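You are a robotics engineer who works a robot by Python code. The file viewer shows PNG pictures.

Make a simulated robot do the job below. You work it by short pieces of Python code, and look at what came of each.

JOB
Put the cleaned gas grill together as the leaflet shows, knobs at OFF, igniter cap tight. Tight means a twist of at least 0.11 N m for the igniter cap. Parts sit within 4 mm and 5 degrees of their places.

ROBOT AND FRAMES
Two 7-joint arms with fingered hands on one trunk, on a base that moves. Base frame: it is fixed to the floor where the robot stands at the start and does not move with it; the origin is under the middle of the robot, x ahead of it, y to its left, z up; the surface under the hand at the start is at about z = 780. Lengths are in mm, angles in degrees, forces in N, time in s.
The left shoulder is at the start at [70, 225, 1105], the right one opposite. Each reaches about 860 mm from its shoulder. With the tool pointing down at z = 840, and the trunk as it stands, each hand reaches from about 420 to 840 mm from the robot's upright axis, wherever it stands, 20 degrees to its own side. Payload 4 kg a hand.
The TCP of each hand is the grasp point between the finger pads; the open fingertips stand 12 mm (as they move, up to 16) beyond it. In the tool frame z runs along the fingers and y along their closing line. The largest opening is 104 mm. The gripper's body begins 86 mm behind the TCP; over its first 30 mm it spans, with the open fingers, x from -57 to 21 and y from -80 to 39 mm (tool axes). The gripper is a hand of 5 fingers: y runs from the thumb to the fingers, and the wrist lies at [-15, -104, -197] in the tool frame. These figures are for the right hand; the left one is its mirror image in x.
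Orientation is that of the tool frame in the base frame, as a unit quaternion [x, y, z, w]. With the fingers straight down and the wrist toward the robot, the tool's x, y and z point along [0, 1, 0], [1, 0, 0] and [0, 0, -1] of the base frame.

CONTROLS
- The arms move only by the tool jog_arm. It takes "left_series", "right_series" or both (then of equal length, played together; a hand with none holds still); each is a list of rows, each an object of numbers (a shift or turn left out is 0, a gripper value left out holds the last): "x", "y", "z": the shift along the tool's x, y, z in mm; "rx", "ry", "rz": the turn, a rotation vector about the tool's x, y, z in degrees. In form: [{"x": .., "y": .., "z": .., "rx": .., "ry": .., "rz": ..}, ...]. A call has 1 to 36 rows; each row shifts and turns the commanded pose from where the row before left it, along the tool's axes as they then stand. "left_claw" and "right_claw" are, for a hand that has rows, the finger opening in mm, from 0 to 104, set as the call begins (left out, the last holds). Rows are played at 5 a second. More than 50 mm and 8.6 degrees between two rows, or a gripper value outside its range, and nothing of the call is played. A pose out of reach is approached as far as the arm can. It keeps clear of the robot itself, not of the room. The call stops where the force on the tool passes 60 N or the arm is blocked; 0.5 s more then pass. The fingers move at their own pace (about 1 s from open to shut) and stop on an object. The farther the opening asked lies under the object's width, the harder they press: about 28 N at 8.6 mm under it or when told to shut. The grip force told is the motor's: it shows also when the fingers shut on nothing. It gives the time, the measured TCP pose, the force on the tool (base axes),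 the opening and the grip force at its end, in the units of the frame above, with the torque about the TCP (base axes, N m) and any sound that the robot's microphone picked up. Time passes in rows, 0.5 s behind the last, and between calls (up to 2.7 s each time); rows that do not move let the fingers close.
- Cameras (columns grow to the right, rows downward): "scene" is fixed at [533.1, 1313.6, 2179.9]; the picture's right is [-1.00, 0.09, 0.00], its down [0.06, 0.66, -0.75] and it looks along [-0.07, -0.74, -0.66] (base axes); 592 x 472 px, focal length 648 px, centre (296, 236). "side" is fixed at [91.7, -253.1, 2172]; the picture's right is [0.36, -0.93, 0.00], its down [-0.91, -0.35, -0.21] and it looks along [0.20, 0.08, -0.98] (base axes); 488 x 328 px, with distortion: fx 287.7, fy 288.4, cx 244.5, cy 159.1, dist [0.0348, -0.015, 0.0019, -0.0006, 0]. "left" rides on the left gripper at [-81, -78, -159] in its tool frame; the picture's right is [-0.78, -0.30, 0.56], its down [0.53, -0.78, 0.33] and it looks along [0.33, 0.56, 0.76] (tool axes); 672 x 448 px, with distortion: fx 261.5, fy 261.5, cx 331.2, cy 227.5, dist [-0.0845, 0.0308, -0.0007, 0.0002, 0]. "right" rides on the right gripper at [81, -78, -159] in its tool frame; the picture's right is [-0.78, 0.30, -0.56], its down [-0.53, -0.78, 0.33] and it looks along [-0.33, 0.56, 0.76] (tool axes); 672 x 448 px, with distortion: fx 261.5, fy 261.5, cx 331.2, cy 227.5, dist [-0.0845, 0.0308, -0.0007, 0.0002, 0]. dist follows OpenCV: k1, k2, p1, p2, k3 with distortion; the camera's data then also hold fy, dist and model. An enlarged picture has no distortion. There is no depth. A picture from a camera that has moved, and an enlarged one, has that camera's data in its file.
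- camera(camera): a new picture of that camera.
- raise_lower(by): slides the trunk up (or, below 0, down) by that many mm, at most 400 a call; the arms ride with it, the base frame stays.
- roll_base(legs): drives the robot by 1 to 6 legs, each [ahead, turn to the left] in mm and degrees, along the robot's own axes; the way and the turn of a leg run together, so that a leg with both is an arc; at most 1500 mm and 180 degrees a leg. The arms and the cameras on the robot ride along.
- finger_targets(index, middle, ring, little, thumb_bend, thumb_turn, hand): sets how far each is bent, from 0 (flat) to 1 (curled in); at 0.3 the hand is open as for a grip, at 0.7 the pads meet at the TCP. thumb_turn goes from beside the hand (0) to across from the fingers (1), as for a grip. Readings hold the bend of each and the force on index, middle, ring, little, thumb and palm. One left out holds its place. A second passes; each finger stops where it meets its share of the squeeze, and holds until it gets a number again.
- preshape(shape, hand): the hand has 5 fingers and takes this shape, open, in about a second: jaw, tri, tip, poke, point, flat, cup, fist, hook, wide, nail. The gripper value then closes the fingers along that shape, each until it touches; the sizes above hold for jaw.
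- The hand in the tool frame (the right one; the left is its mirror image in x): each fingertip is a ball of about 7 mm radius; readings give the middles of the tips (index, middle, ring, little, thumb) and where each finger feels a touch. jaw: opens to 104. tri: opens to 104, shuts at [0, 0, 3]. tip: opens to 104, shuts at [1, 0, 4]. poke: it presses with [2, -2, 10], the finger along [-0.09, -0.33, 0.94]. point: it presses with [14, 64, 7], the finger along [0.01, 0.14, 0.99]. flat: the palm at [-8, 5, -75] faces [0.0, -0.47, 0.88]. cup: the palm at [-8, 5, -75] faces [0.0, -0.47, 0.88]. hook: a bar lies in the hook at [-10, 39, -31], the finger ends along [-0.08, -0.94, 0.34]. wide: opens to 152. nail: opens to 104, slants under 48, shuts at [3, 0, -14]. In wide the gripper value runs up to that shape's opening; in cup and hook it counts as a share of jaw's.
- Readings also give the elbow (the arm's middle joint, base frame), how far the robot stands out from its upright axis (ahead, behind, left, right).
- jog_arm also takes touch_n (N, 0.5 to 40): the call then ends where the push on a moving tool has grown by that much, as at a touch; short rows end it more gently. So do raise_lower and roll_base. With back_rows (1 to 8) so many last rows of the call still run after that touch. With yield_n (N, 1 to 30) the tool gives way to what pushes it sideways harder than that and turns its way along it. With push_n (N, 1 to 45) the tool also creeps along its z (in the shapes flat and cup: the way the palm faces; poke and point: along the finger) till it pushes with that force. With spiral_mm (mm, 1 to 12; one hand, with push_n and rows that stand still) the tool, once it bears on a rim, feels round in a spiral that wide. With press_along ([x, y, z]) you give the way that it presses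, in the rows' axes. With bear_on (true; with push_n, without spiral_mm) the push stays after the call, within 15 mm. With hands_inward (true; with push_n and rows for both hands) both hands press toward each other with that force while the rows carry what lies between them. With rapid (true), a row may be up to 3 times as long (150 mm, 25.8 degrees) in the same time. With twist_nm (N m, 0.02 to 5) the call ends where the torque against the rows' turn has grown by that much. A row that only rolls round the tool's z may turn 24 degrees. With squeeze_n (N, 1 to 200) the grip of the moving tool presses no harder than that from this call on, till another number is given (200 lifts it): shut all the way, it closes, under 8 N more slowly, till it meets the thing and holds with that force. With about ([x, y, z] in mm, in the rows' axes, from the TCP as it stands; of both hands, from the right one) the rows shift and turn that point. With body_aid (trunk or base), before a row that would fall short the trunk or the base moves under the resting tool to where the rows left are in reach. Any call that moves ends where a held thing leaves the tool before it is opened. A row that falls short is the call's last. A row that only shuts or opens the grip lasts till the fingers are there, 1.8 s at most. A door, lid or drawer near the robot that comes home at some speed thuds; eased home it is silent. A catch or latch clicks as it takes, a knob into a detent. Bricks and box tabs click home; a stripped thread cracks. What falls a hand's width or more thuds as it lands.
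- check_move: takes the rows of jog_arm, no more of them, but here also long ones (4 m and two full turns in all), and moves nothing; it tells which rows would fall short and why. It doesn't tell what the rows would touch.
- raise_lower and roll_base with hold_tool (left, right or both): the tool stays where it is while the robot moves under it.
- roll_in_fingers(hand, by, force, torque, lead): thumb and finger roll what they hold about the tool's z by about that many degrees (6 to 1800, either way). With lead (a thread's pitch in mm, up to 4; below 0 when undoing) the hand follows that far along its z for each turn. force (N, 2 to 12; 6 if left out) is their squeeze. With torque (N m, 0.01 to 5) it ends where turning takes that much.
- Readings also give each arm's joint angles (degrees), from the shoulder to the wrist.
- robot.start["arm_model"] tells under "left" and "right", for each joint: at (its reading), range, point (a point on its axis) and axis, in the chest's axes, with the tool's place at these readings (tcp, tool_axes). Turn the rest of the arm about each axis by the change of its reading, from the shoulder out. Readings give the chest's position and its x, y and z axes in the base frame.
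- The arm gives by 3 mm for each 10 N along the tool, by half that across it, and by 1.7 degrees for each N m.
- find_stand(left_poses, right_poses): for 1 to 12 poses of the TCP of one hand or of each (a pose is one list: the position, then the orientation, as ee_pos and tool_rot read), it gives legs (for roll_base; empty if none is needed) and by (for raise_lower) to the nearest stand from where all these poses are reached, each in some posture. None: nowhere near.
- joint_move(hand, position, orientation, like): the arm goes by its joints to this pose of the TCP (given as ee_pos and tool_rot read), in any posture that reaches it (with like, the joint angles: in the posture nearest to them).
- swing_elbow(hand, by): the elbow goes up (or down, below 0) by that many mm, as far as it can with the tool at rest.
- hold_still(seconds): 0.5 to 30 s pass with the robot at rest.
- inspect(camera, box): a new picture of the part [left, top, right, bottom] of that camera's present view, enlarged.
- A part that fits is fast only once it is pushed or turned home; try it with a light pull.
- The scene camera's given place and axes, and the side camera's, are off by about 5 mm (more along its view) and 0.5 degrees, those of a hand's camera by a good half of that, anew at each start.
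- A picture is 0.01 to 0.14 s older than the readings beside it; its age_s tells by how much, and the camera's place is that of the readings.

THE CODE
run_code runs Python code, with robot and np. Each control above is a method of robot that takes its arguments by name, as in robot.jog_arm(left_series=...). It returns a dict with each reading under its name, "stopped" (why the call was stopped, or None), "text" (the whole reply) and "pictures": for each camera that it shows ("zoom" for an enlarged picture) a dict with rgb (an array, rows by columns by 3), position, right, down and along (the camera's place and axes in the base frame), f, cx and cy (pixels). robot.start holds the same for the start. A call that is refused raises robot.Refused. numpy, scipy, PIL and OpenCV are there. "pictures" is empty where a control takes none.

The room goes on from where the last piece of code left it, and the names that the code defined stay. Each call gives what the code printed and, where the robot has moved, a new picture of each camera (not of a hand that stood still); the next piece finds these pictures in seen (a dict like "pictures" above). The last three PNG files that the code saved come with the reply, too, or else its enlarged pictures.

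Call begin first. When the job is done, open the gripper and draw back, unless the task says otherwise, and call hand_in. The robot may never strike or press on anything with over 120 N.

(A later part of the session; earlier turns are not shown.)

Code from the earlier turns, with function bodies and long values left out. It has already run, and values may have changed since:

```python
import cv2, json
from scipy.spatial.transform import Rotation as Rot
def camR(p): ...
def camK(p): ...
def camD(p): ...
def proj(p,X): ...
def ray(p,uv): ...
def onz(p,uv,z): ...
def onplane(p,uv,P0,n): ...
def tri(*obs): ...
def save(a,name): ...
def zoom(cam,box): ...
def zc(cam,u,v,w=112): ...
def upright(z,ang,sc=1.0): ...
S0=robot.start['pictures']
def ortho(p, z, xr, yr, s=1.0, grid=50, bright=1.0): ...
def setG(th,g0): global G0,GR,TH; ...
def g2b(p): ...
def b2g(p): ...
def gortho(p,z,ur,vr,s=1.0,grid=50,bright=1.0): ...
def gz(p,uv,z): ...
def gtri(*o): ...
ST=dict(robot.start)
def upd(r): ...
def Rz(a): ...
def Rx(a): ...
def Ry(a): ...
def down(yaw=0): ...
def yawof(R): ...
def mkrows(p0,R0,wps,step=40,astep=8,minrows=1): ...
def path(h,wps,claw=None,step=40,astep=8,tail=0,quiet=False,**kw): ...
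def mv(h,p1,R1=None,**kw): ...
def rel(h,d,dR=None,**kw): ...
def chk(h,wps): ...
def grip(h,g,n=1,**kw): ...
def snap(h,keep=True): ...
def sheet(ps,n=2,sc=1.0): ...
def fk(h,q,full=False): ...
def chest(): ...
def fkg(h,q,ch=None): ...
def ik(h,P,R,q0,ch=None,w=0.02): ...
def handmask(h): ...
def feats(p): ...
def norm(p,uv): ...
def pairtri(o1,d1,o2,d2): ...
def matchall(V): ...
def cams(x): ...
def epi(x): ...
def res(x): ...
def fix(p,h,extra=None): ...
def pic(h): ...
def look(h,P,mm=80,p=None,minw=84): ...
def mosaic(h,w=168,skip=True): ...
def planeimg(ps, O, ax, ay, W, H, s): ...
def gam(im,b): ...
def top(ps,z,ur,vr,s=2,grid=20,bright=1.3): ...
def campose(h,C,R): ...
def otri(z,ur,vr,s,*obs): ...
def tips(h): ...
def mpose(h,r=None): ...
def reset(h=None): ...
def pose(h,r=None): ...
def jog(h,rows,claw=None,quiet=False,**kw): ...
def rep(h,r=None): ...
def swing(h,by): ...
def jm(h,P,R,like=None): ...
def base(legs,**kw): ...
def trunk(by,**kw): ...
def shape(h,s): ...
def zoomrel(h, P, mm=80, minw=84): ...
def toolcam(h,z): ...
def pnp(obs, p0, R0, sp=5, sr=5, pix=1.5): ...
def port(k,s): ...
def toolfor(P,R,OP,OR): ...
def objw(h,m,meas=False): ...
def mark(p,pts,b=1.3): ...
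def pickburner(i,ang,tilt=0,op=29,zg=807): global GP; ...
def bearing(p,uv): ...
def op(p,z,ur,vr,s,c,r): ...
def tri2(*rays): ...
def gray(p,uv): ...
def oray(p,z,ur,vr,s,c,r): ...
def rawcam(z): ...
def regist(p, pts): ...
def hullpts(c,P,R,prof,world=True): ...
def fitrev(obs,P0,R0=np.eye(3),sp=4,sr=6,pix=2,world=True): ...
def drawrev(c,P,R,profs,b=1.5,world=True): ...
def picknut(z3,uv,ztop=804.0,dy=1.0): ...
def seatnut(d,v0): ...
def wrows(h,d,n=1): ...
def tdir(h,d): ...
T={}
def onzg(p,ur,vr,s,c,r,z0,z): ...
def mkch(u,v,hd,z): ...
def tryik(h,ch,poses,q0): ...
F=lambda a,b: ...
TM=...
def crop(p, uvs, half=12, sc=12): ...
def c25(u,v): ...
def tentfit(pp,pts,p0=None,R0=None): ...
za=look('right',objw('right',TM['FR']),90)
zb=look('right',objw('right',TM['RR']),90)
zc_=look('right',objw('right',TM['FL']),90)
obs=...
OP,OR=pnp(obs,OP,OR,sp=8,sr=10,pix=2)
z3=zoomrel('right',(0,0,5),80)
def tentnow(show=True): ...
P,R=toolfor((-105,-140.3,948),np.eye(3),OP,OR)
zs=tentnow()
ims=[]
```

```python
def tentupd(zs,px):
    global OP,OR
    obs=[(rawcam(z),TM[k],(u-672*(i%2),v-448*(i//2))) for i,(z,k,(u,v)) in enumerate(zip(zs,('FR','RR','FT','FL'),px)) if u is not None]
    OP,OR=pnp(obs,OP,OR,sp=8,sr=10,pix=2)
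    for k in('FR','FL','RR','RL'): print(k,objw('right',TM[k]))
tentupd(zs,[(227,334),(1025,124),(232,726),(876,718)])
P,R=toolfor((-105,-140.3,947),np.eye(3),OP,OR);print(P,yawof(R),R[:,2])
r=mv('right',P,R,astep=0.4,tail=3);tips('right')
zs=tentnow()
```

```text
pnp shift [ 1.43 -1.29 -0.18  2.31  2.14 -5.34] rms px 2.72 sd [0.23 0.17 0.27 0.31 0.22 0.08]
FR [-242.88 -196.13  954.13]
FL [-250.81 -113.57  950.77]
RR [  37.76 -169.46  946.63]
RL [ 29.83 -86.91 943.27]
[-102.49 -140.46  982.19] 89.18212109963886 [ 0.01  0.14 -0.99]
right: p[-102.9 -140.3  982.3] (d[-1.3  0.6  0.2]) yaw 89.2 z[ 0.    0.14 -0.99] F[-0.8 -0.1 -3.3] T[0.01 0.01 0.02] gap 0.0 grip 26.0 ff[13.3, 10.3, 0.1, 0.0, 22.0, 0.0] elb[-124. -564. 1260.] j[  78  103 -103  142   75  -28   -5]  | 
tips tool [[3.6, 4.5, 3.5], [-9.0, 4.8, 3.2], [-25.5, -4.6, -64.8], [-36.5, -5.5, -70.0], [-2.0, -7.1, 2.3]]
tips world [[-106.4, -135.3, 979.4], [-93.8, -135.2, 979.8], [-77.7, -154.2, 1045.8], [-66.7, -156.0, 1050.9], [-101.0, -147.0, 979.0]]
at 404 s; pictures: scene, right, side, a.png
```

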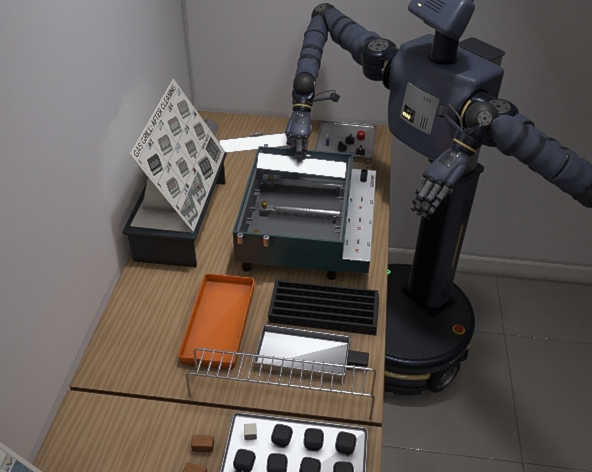

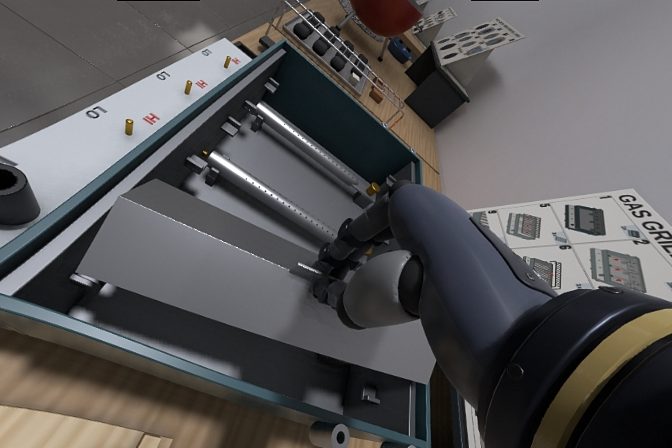

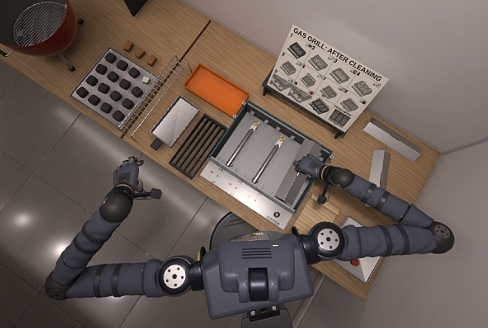

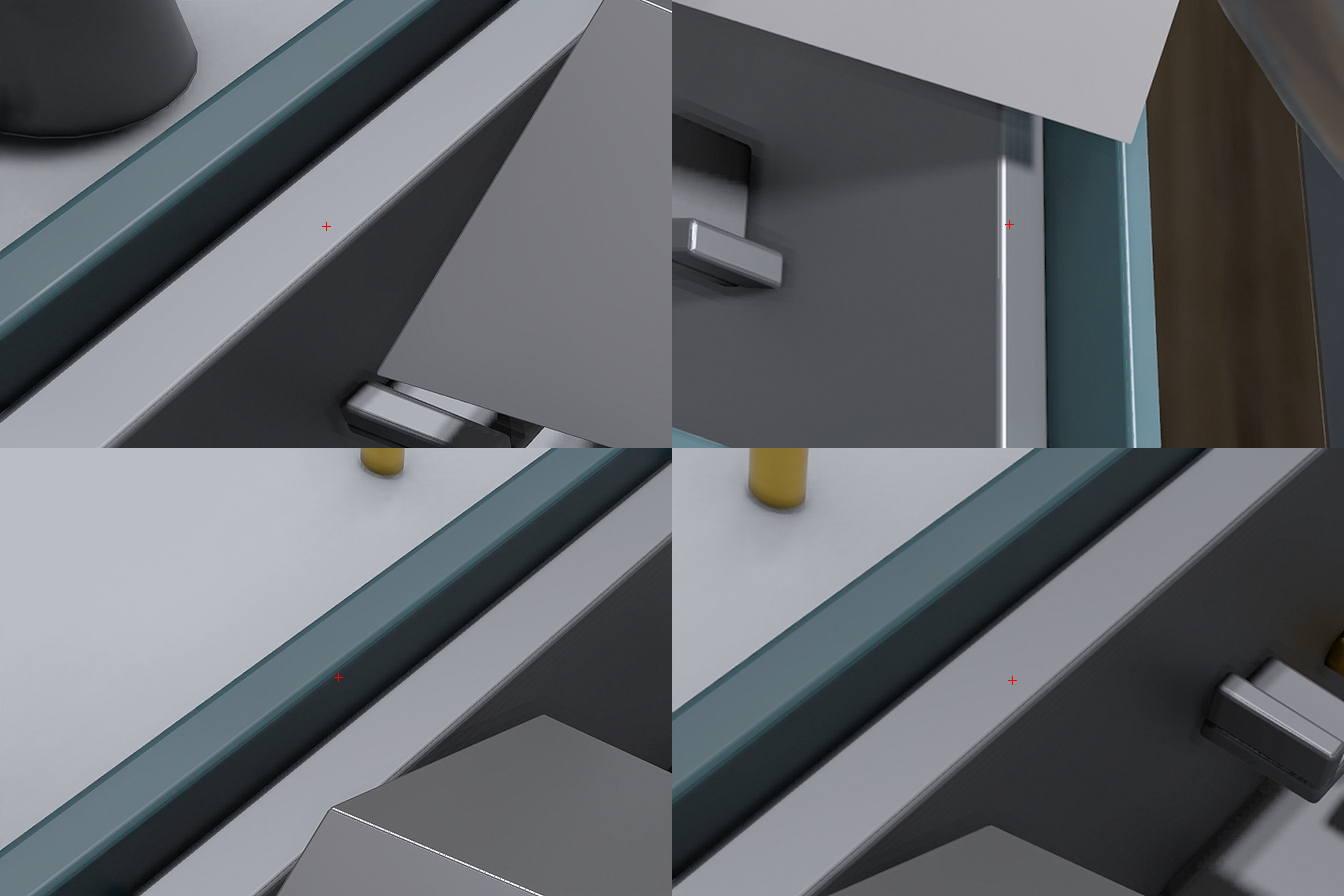

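```python
tentupd(zs,[(377,374),(1131,143),(332,809),(991,826)])
print(Rot.from_matrix(pose('right')[1]@OR).as_euler('xyz',degrees=True))
z3=zoomrel('right',(0,0,5),80);save(gam(z3['rgb'],1.6),'a.png')
p=pic('left');z4=look('left',pose('right')[0],160);save(gam(z4['rgb'],1.4),'b.png')
uv=proj(S0['scene'],g2b(pose('right')[0]))[0];save(gam(zc('scene',uv[0],uv[1],100)['rgb'],1.4),'c.png')
```

```text
pnp shift [-6.16 -0.27 -0.03  1.07 -3.86 -4.75] rms px 2.42 sd [0.25 0.16 0.3  0.36 0.23 0.07]
FR [-236.55 -192.32  938.19]
FL [-242.58 -109.56  936.29]
RR [  43.87 -171.4   959.47]
RL [ 37.84 -88.64 957.57]
[-1.32 -4.33  4.27]
at 404 s; pictures: a.png, b.png, c.png
```

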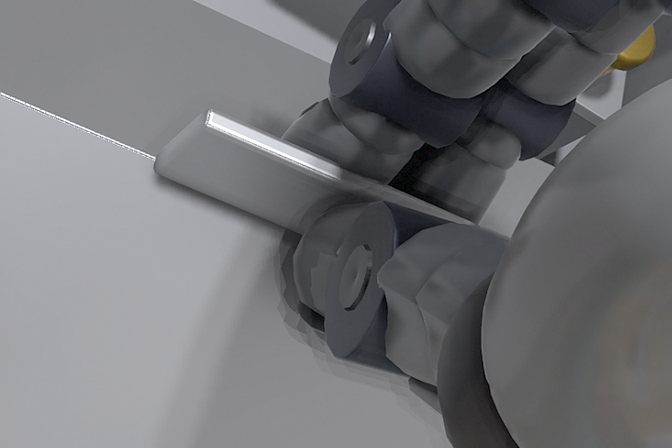

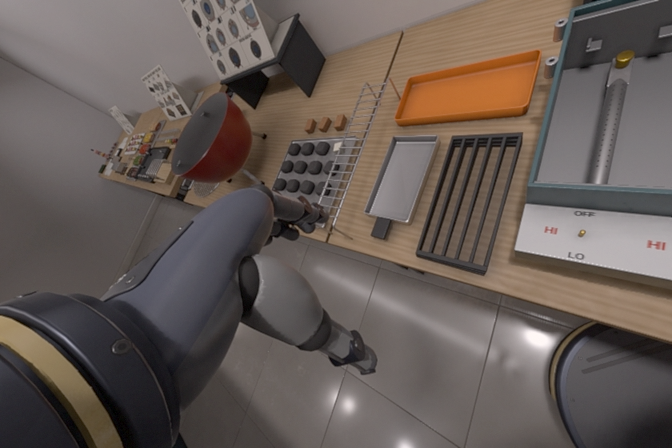

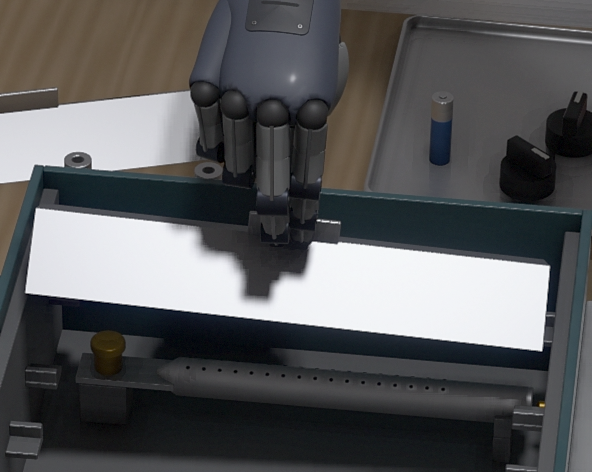

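```python
r=jog('right',[{'x':0}]*4,squeeze_n=14);tips('right')
P,R=toolfor((-105.5,-140.3,946),Ry(-2),OP,OR);print(P,yawof(R),R[:,2])
r=mv('right',P,R,astep=0.6,tail=2);tips('right')
zs=tentnow()
```

```text
right: p[-103.2 -140.2  982.3] (d[-1.   0.5  0.3]) yaw 89.2 z[ 0.    0.14 -0.99] F[ 0.4 -0.3 -2.6] T[ 0.03 -0.05  0.  ] gap 0.0 grip 14.3 ff[7.1, 5.6, 0.0, 0.0, 12.7, 0.0] elb[-124. -564. 1260.] j[  78  103 -103  142   75  -28   -5]  | 
tips tool [[7.5, 4.3, 3.8], [-8.9, 3.7, 3.7], [-25.5, -4.6, -64.8], [-36.5, -5.5, -70.0], [2.2, -7.7, 2.6]]
tips world [[-110.6, -135.3, 979.2], [-94.2, -136.1, 979.2], [-77.9, -154.0, 1045.9], [-66.9, -155.8, 1050.9], [-105.4, -147.4, 978.7]]
[-107.63 -140.64  981.29] 84.66301332815235 [-0.03  0.16 -0.99]
right: p[-107.3 -140.6  981.7] (d[1.4 0.3 1.5]) yaw 84.6 z[-0.03  0.16 -0.99] F[ 3.2  1.1 -2.7] T[ 0.04 -0.03 -0.01] gap 0.0 grip 14.0 ff[6.1, 6.1, 0.0, 0.0, 11.8, 0.1] elb[-128. -570. 1260.] j[  78  104 -105  143   70  -26    4]  | 
tips tool [[7.5, 4.3, 3.8], [-9.6, 6.1, 2.9], [-25.5, -4.6, -64.8], [-36.5, -5.5, -70.0], [-1.1, -8.2, 2.8]]
tips world [[-114.5, -135.1, 978.9], [-97.3, -134.9, 979.4], [-80.6, -157.7, 1043.8], [-69.6, -160.4, 1048.4], [-107.0, -148.3, 977.6]]
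at 407 s; pictures: scene, right, side, a.png
```

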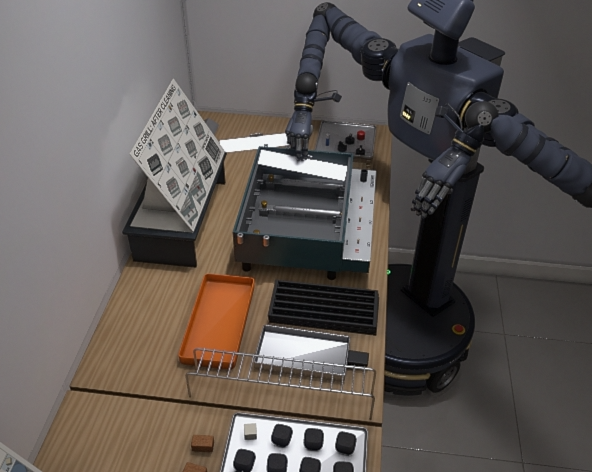

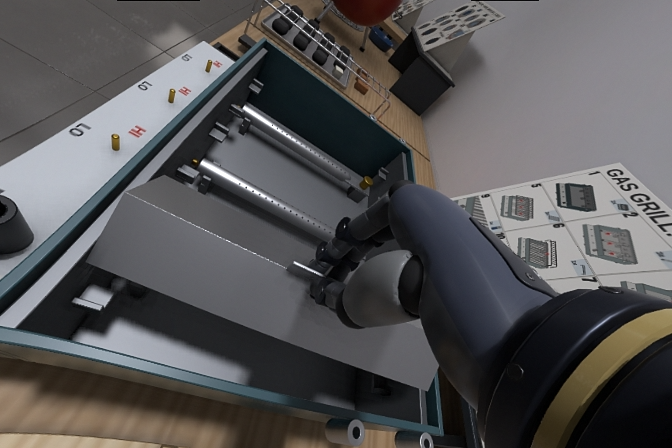

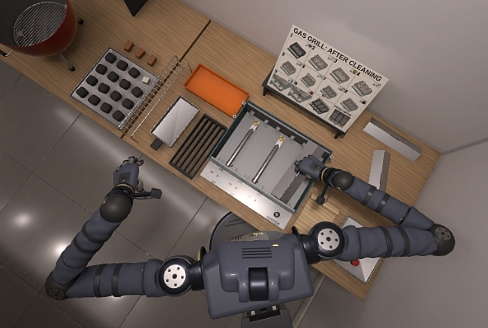

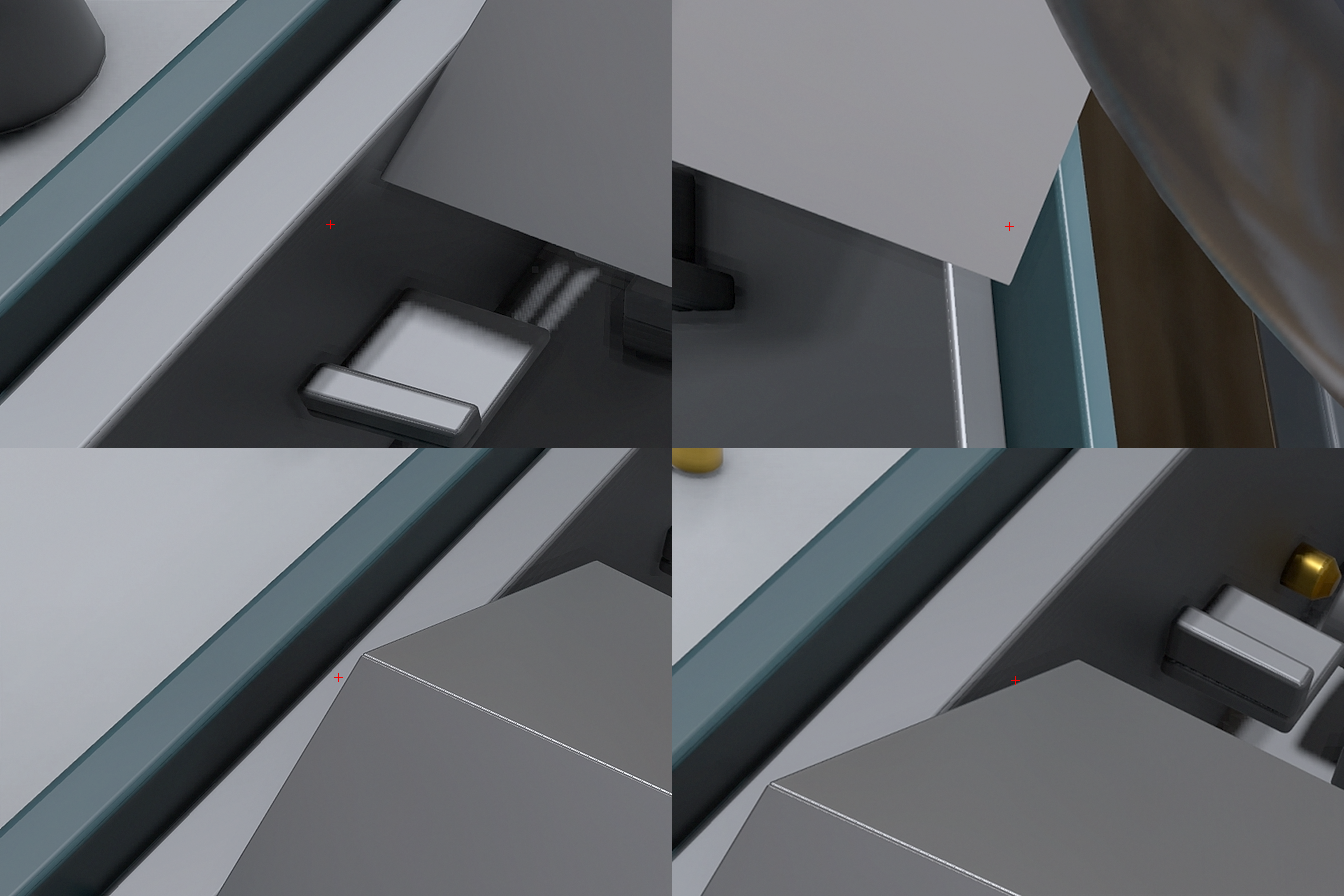

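```python
tentupd(zs,[(383,179),(1010,286),(363,654),(1079,660)])
print(Rot.from_matrix(pose('right')[1]@OR).as_euler('xyz',degrees=True))
P,R=toolfor((-105,-140.3,944),Ry(-2),OP,OR);print(P,yawof(R),R[:,2])
r=mv('right',P,R,astep=0.6,tail=2);tips('right')
zs=tentnow()
```

```text
pnp shift [ 1.2   1.67  0.96 -4.77 -3.03  2.58] rms px 3.22 sd [0.3  0.16 0.3  0.36 0.25 0.07]
FR [-248.81 -171.11  931.45]
FL [-244.28  -88.49  937.89]
RR [  31.67 -188.33  955.18]
RL [  36.19 -105.7   961.61]
[ 4.46 -4.83 -3.51]
[-104.15 -139.78  979.99] 87.56778870634331 [-0.08  0.08 -0.99]
right: p[-104.2 -139.7  980.2] (d[-0.1  0.4  1. ]) yaw 87.5 z[-0.08  0.08 -0.99] F[ 0.5  0.8 -3. ] T[ 0.    0.04 -0.02] gap 0.0 grip 14.1 ff[6.5, 5.2, 0.0, 0.0, 11.5, 0.0] elb[-113. -555. 1258.] j[  78  100 -101  140   81  -33   -4]  | 
tips tool [[7.5, 4.3, 3.8], [-8.8, 6.2, 3.7], [-25.5, -4.6, -64.8], [-36.5, -5.5, -70.0], [-1.1, -8.2, 2.8]]
tips world [[-111.8, -134.8, 977.4], [-95.5, -133.5, 976.3], [-73.6, -150.5, 1042.0], [-62.2, -152.2, 1046.1], [-103.7, -147.7, 976.7]]
at 410 s; pictures: scene, right, side, a.png
```

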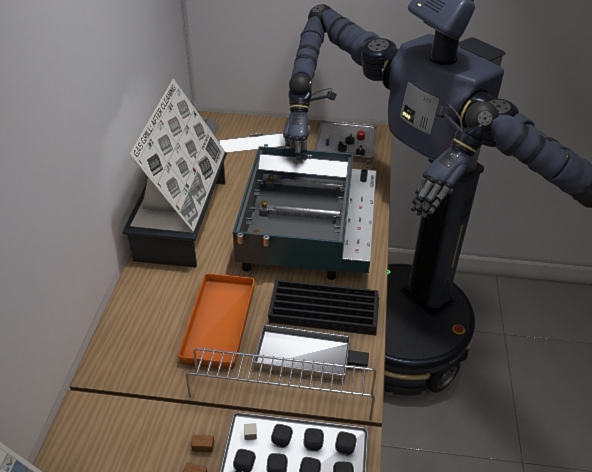

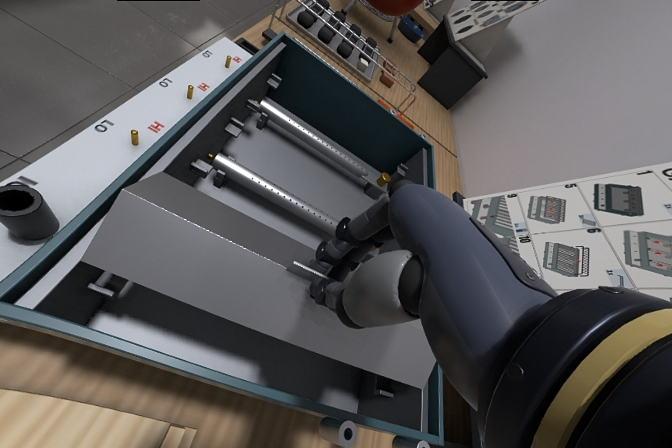

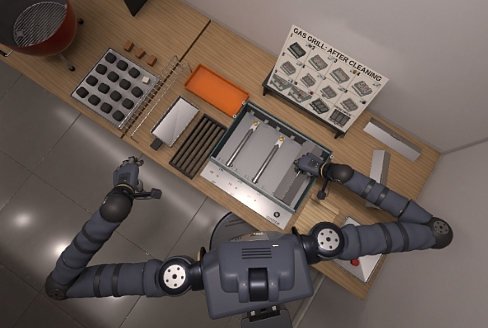

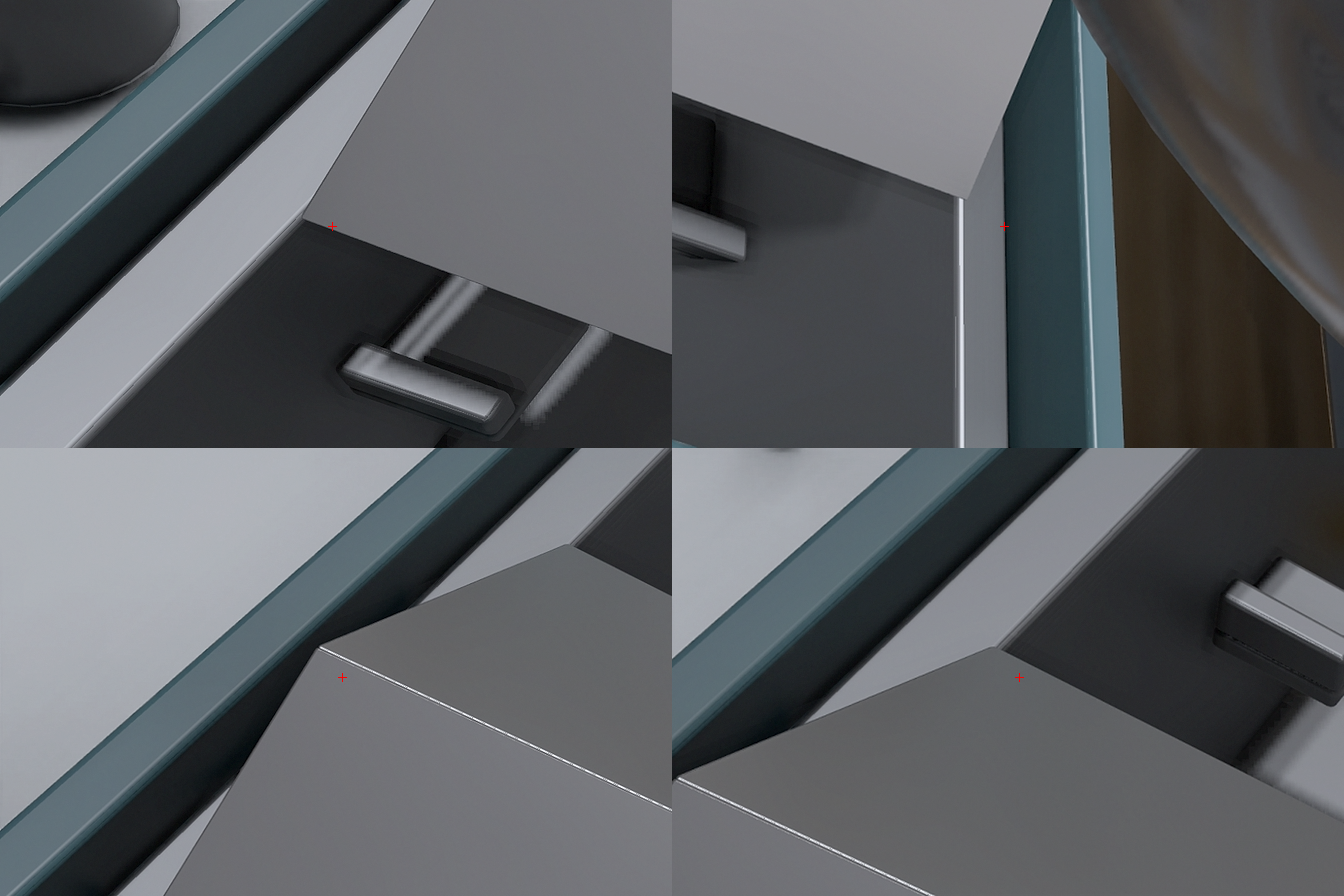

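```python
tentupd(zs,[(302,218),(966,199),(318,647),(997,646)])
print(Rot.from_matrix(pose('right')[1]@OR).as_euler('xyz',degrees=True))
P,R=toolfor((-105,-140.3,944),np.eye(3),OP,OR);print(P,yawof(R),R[:,2])
r=mv('right',P,R,astep=0.6,tail=1)
r=mv('right',P-[0,0,37],R,step=2.5,touch_n=4,tail=2)
zs=tentnow()
```

```text
pnp shift [ 1.07 -0.04  0.    0.16  2.14 -0.43] rms px 3.55 sd [0.25 0.15 0.29 0.33 0.22 0.07]
FR [-246.62 -183.13  945.21]
FL [-247.47 -100.14  945.23]
RR [  35.37 -180.25  944.98]
RL [ 34.52 -97.25 945.  ]
[0.01 0.05 0.59]
[-103.15 -139.81  979.91] 86.96296835364498 [-0.08  0.08 -0.99]
right: p[-103.3 -139.7  980.1] (d[-0.7  0.4  0.8]) yaw 86.9 z[-0.08  0.08 -0.99] F[-0.4  0.2 -2.7] T[-0.   -0.04 -0.01] gap 0.0 grip 13.7 ff[6.2, 4.9, 0.1, 0.0, 11.1, 0.0] elb[-113. -555. 1258.] j[  78  100 -101  140   80  -32   -3]  | 
right: p[-103.3 -139.9  943.2] (d[-0.8 -0.4  1.3]) yaw 86.9 z[-0.08  0.08 -0.99] F[ 0.5  0.6 -3.8] T[0.02 0.   0.  ] gap 0.0 grip 13.8 ff[6.1, 5.0, 0.0, 0.0, 11.1, 0.1] elb[ -98. -546. 1252.] j[  74   97 -106  137   72  -26    1]  |
at 414 s; pictures: scene, right, side, a.png
```

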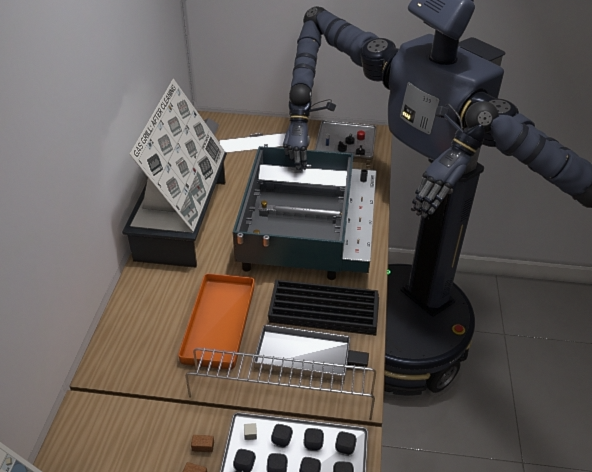

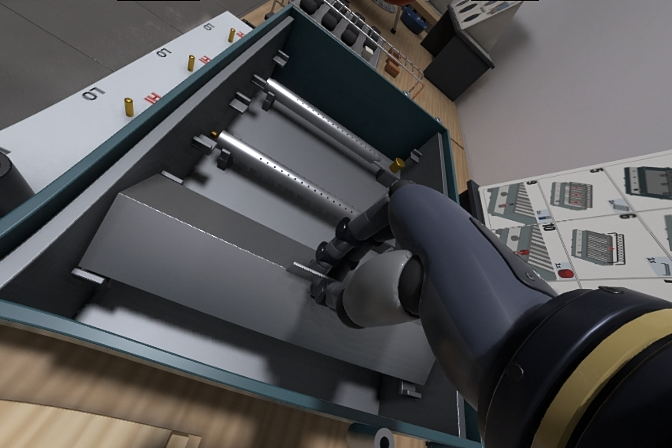

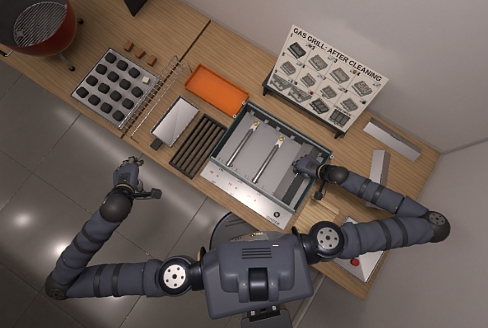

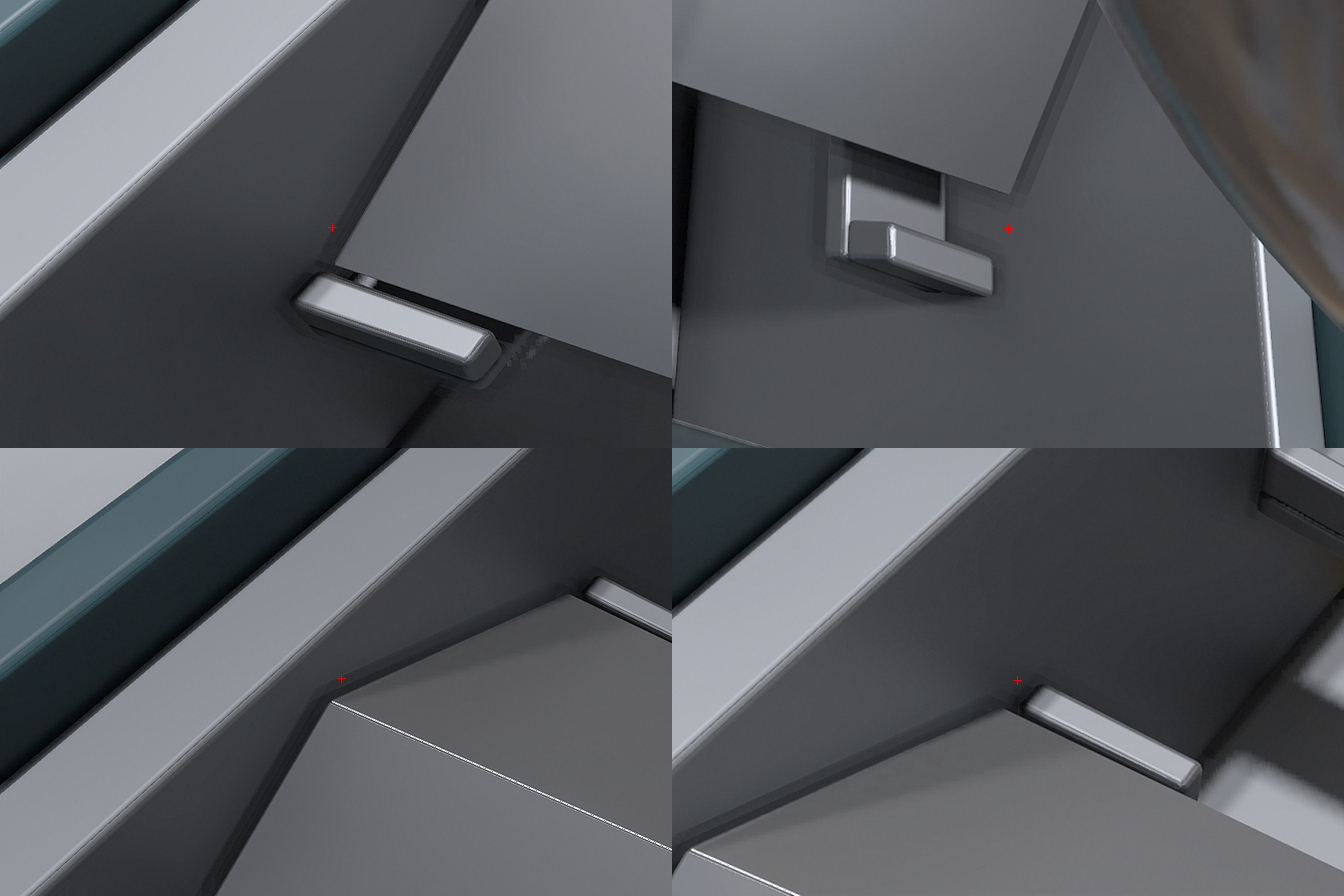

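```python
tentupd(zs,[(335,264),(1012,193),(332,701),(1003,709)])
for k in('FR','FL','RR'): print(k,'meas',objw('right',TM[k],1))
lFR=gz(zs[0],(393,318),902);lRR=gz(zs[1],(940-672,259),902);lFL=gz(zs[3],(1112-672,735-448),902);print(lFR,lRR,lFL)
hw=(lFL[1]-lFR[1])/2;print('half',hw)
df=(lFL[1]+lFR[1])/2-(objw('right',TM['FR'],1)[1]+objw('right',TM['FL'],1)[1])/2
dr=lRR[1]+hw-(objw('right',TM['RR'],1)[1]+41.5);print(df,dr)
r=rel('right',(0,(df+dr)/2,0),Rz(np.degrees((dr-df)/282)),astep=0.4,tail=1)
r=rel('right',(0,0,-20),step=2,touch_n=4,tail=2)
for k in('FR','FL','RR','RL'): print(k,objw('right',TM[k]))
zs=tentnow()
```

```text
pnp shift [-0.1   0.05 -0.08  0.63  0.12 -1.36] rms px 2.94 sd [0.26 0.15 0.29 0.34 0.22 0.07]
FR [-245.   -185.24  908.54]
FL [-247.02 -102.27  907.84]
RR [  36.92 -178.38  908.49]
RL [ 34.9  -95.41 907.79]
FR meas [-245.79 -185.38  909.42]
FL meas [-247.7 -102.4  908.9]
RR meas [  36.13 -178.91  910.02]
[-238.93 -187.04  902.  ] [  31.33 -186.87  902.  ] [-239.07  -95.14  902.  ]
half 45.95001562262654
2.8063784422716083 -3.511875221204832
right: p[-103.3 -140.   943.2] (d[0.3 1.2 0. ]) yaw 85.6 z[-0.08  0.09 -0.99] F[ 0.4 -1.2 -2.6] T[-0.01  0.01 -0.01] gap 0.0 grip 13.8 ff[6.1, 4.9, 0.1, 0.1, 11.0, 0.0] elb[ -97. -544. 1254.] j[  74   98 -106  138   69  -26    4]  | 
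right: p[-103.6 -140.2  930. ] (d[0. 0. 0.]) yaw 85.5 z[-0.08  0.09 -0.99] F[-0.1 -0.5 -1.7] T[-0.   -0.03 -0.02] gap 0.0 grip 14.2 ff[5.4, 5.7, 0.1, 0.0, 11.3, 0.1] elb[ -94. -538. 1253.] j[  73   96 -107  136   65  -24    6] | STOP: stopped in row 9 (right hand): the force on the tool changed by as much as was asked; the commanded pose now lies on the row's line, as far along as the tool got | stopped in row 9 (right hand): the force on the tool changed by as much as was asked; the commanded pose now lies on the row's line, as far along as the tool got
FR [-246.35 -181.93  895.47]
FL [-246.26  -98.94  894.69]
RR [  35.64 -182.26  895.24]
RL [ 35.74 -99.26 894.46]
at 418 s; pictures: scene, right, side, a.png
```

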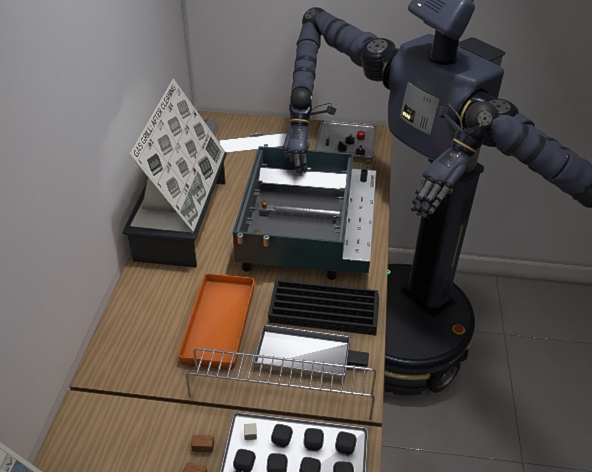

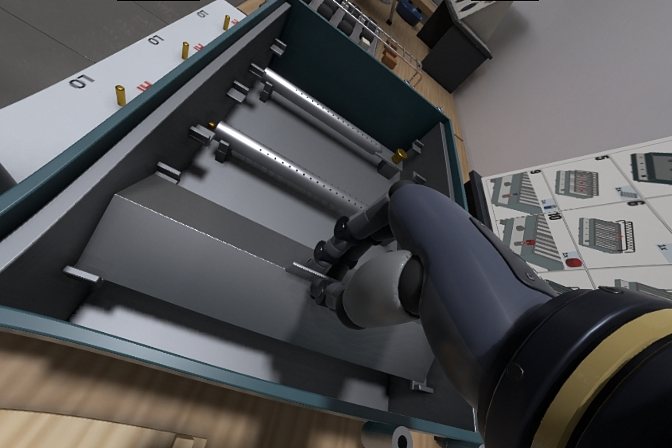

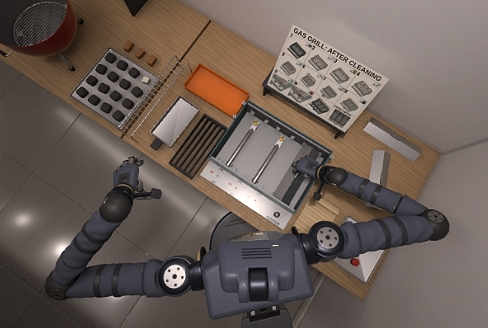

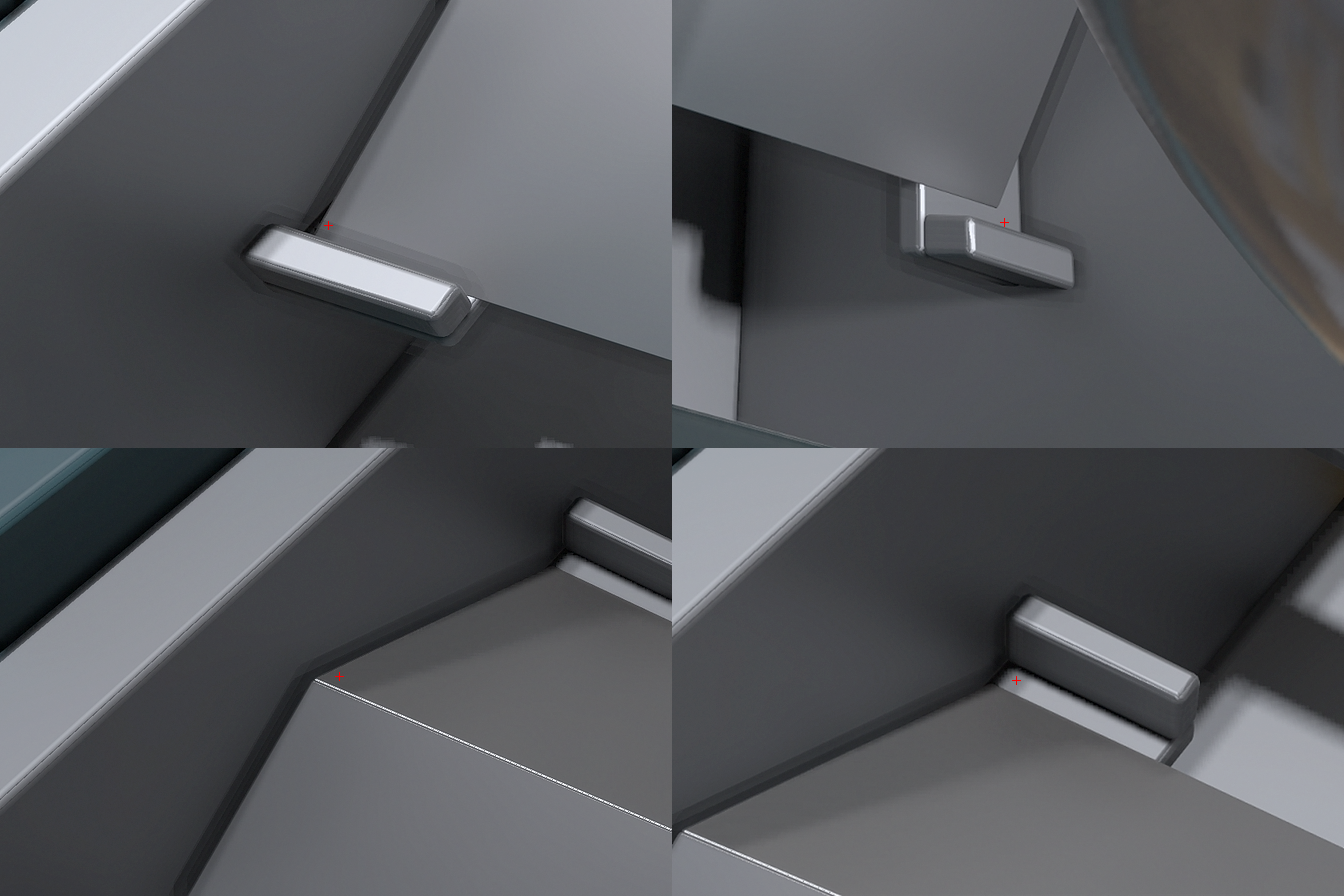

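```python
r=rel('right',(0.7,0,-2),step=1,tail=2)
r=grip('right',22,n=3,quiet=True)
r=rel('right',(0,0,25),step=8,quiet=True)
r=mv('right',(-20,-150,1060),down(75),step=25,tail=2)
MA=mosaic('right');save(top(MA,893,(-270,60),(-230,-50),3.2,20),'a.png');print(b2g(MA[0]['position']))
```

```text
right: p[-102.9 -139.5  929. ] (d[-0.1  0.7  1. ]) yaw 85.4 z[-0.08  0.09 -0.99] F[-0.9 -0.8  3.2] T[-0.   -0.03 -0.01] gap 0.0 grip 13.6 ff[5.4, 6.2, 0.1, 0.0, 12.3, 0.0] elb[ -94. -538. 1253.] j[  72   96 -107  136   65  -24    6]  | 
right: p[ -20.4 -150.  1059.8] (d[-0.8  0.  -0.4]) yaw 75.1 z[ 0.  0. -1.] F[-0.4 -0.4 -0.4] T[ 0.05  0.01 -0.01] gap 21.1 grip 0.1 ff[0.1, 0.0, 0.1, 0.0, 0.1, 0.0] elb[-112. -558. 1261.] j[ 83 100 -83 134  88 -52   5]  | 
[-116.88 -203.15 1218.96]
at 424 s; pictures: scene, right, side, a.png
```

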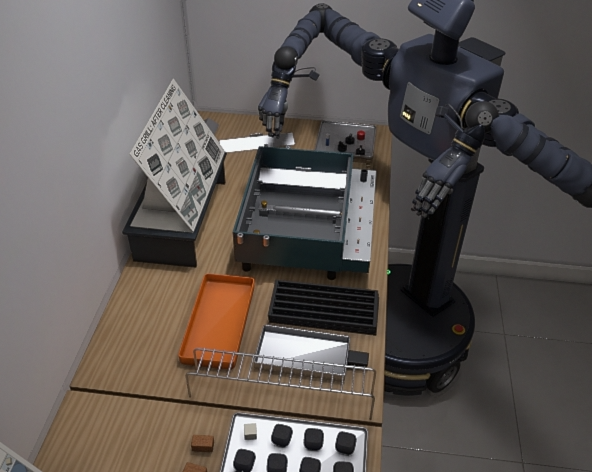

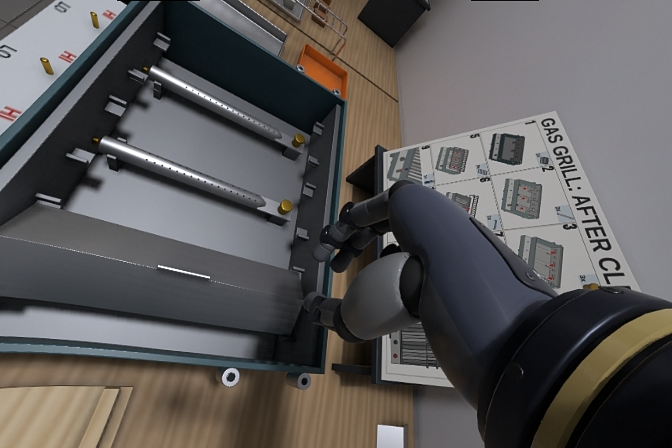

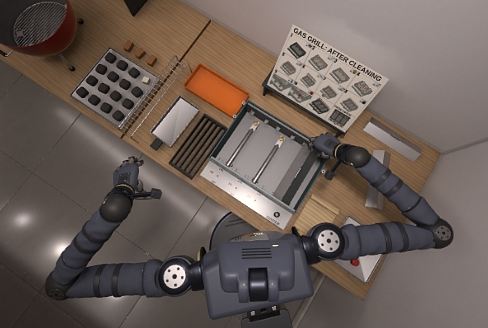

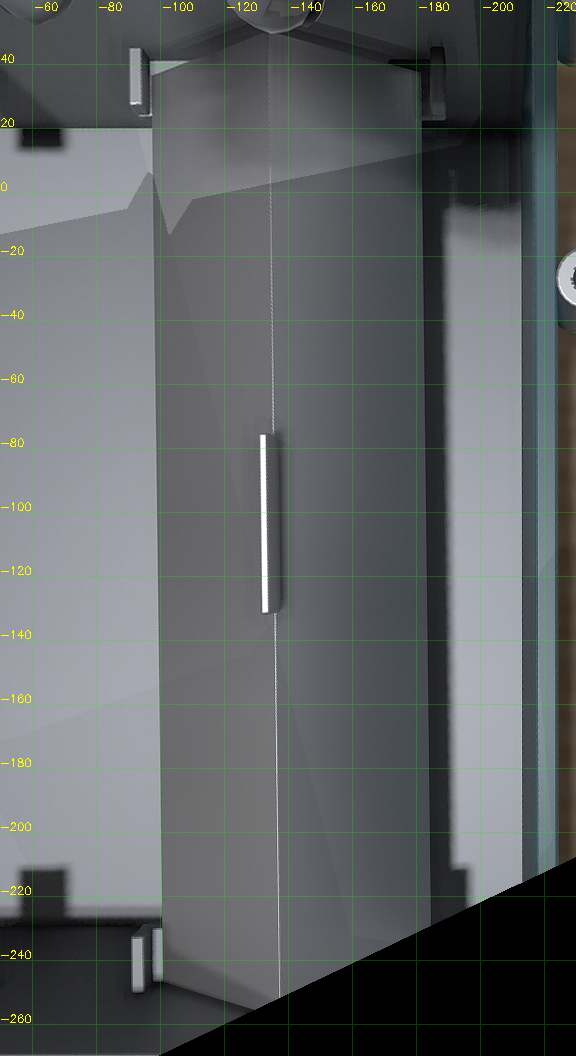

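```python
r=mv('right',(40,-380,1080),down(100),step=30,quiet=True)
r=trunk(-70)
c2=np.array([117.3,-491.3]);y2=109.6
r=chk('right',[((*c2,900),down(y2)),((*c2,813),down(y2))])
r=mv('right',(*c2,900),down(y2),step=25,tail=2)
r=mv('right',(*c2,840),down(y2),step=15,tail=2,touch_n=5)
z3=zoomrel('right',(0,0,25),100);save(mark(z3,[T['2 finF']],1.5),'a.png')
```

```text
chest [-526. -189. 1185.] None
every row is in reach
right fingertips at the last pose, as now bent (base frame): [[487.0, -771.0, 808.0], [504.0, -769.0, 808.0], [524.0, -791.0, 867.0], [535.0, -791.0, 874.0], [500.0, -806.0, 809.0]]
right: p[ 116.6 -490.7  899.7] (d[-0.5  0.4 -0.3]) yaw 109.6 z[-0. -0. -1.] F[ 0.3 -1.   0.1] T[-0.02 -0.04  0.01] gap 21.1 grip 0.0 ff[0.0, 0.0, 0.0, 0.1, 0.1, 0.1] elb[-134. -572. 1169.] j[  92  105 -108   62  132  -89 -113]  | 
right: p[ 117.5 -491.7  839.8] (d[ 0.3 -0.7 -0.4]) yaw 109.6 z[-0. -0. -1.] F[-0.   0.6  0.1] T[-0.04  0.02  0.  ] gap 21.1 grip 0.1 ff[0.0, 0.0, 0.0, 0.0, 0.0, 0.0] elb[-112. -558. 1165.] j[  91  100 -123   57  143  -82 -122]  |
at 433 s; pictures: scene, right, left, side, a.png
```

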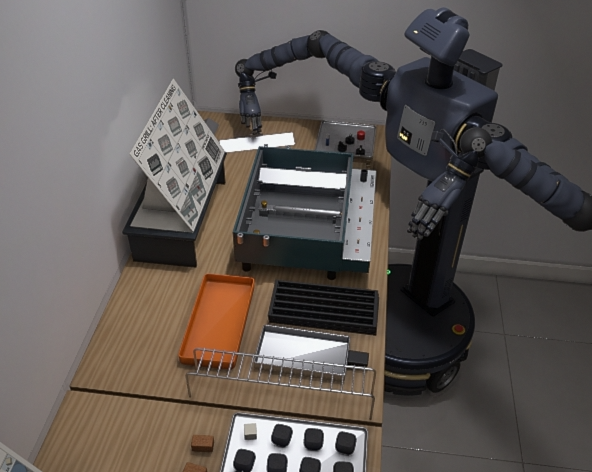

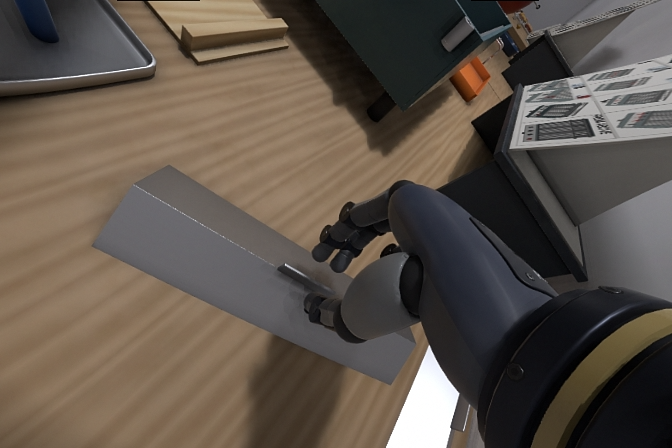

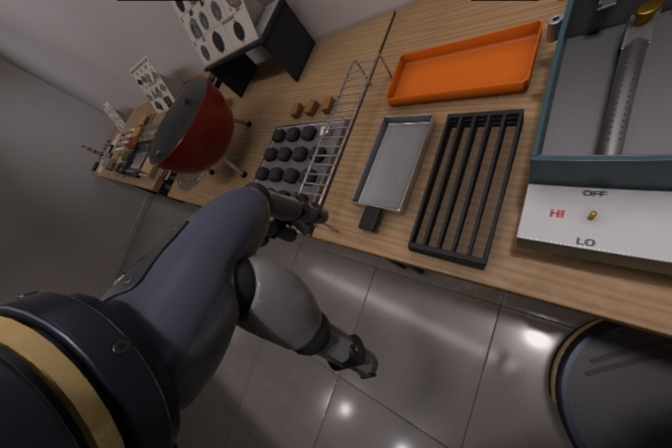

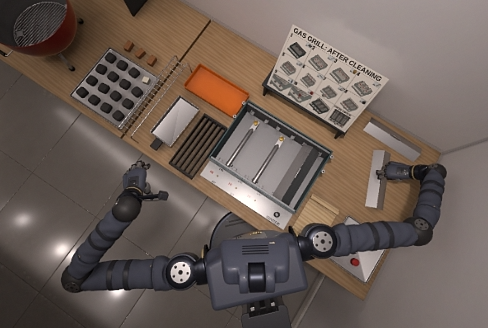

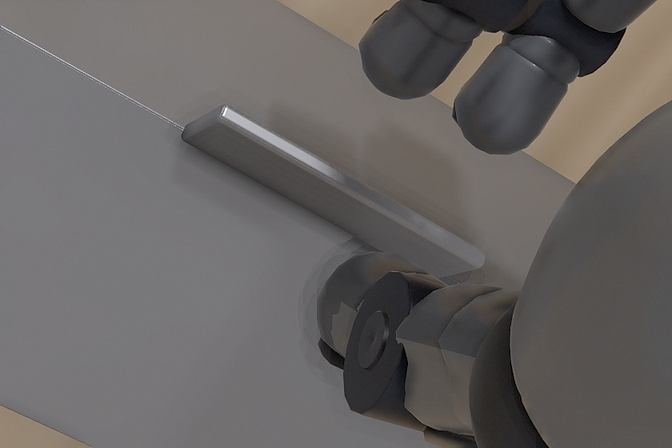

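```python
def picktent(z3,uF,uR):
    p,R=pose('right');t3=rawcam(z3);A=onz(t3,uF,p[2]-817.3);B=onz(t3,uR,p[2]-817.3);print(A,B,np.linalg.norm(A-B))
    X=(A+B)/2;d=R@np.array([X[0],X[1],0]);rel('right',d,tail=1,quiet=True)
    r=rel('right',(0,0,813.5-pose('right')[0][2]),step=6,touch_n=4,tail=2)
    if r['stopped']: return False
    r=grip('right',0,n=8,squeeze_n=15)
    r=rel('right',(0,0,24),step=6,tail=2)
    return (not r['stopped']) and r['right_ft_force'][2]<-1.5
ok=picktent(z3,(224,109),(481,260));print(ok)
if ok:
    r=mv('right',(100,-470,900),down(106),step=15,quiet=True)
    if not r['stopped']: r=mv('right',(10,-380,1020),down(95),step=20,quiet=True)
    if not r['stopped']: r=path('right',[((-40,-140,1020),down(90)),((-105,140,1020),down(90))],step=20,tail=2)
    pp=snap('right',False);save(gam(cv2.resize(pp['rgb'][120:420,40:490],None,fx=2.5,fy=2.5,interpolation=cv2.INTER_CUBIC),1.3),'a.png')
```

```text
[25.17  4.4  22.46] [-24.71   4.09  22.46] 49.88085601218766
right: p[ 116.2 -488.1  813.1] (d[ 0.5 -0.5 -1. ]) yaw 109.6 z[-0. -0. -1.] F[1.  0.2 0.6] T[-0.01 -0.02  0.03] gap 21.1 grip 0.0 ff[0.1, 0.1, 0.1, 0.0, 0.0, 0.0] elb[-102. -547. 1169.] j[  90   97 -130   55  150  -78 -127]  | 
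right: p[ 116.4 -488.4  813.2] (d[ 0.6 -1.2  0.3]) yaw 109.6 z[-0.01 -0.   -1.  ] F[ 1.5 -1.2  3. ] T[ 0.08 -0.04 -0.03] gap 2.0 grip 5.1 ff[0.8, 3.5, 0.0, 0.0, 4.6, 0.0] elb[-102. -547. 1169.] j[  90   97 -130   55  150  -78 -127]  | 
right: p[ 116.4 -488.7  837.1] (d[ 0.  -1.  -0.5]) yaw 109.6 z[-0.01 -0.   -1.  ] F[-0.2  0.3 -3.4] T[-0.    0.01  0.01] gap 0.3 grip 15.1 ff[5.6, 6.3, 0.0, 0.0, 11.7, 0.1] elb[-111. -555. 1166.] j[  91  100 -122   58  143  -81 -122]  | 
True
right: p[-105.1  140.1 1020.5] (d[-0.   0.   0.2]) yaw 90.1 z[ 0.  0. -1.] F[-0.2 -0.6 -2.7] T[-0.02 -0.01 -0.01] gap 0.1 grip 15.9 ff[5.6, 7.9, 0.0, 0.1, 13.2, 0.1] elb[   9. -251. 1159.] j[ 84  41 -76 109  74 -67  24]  |
at 449 s; pictures: scene, right, side, a.png
```

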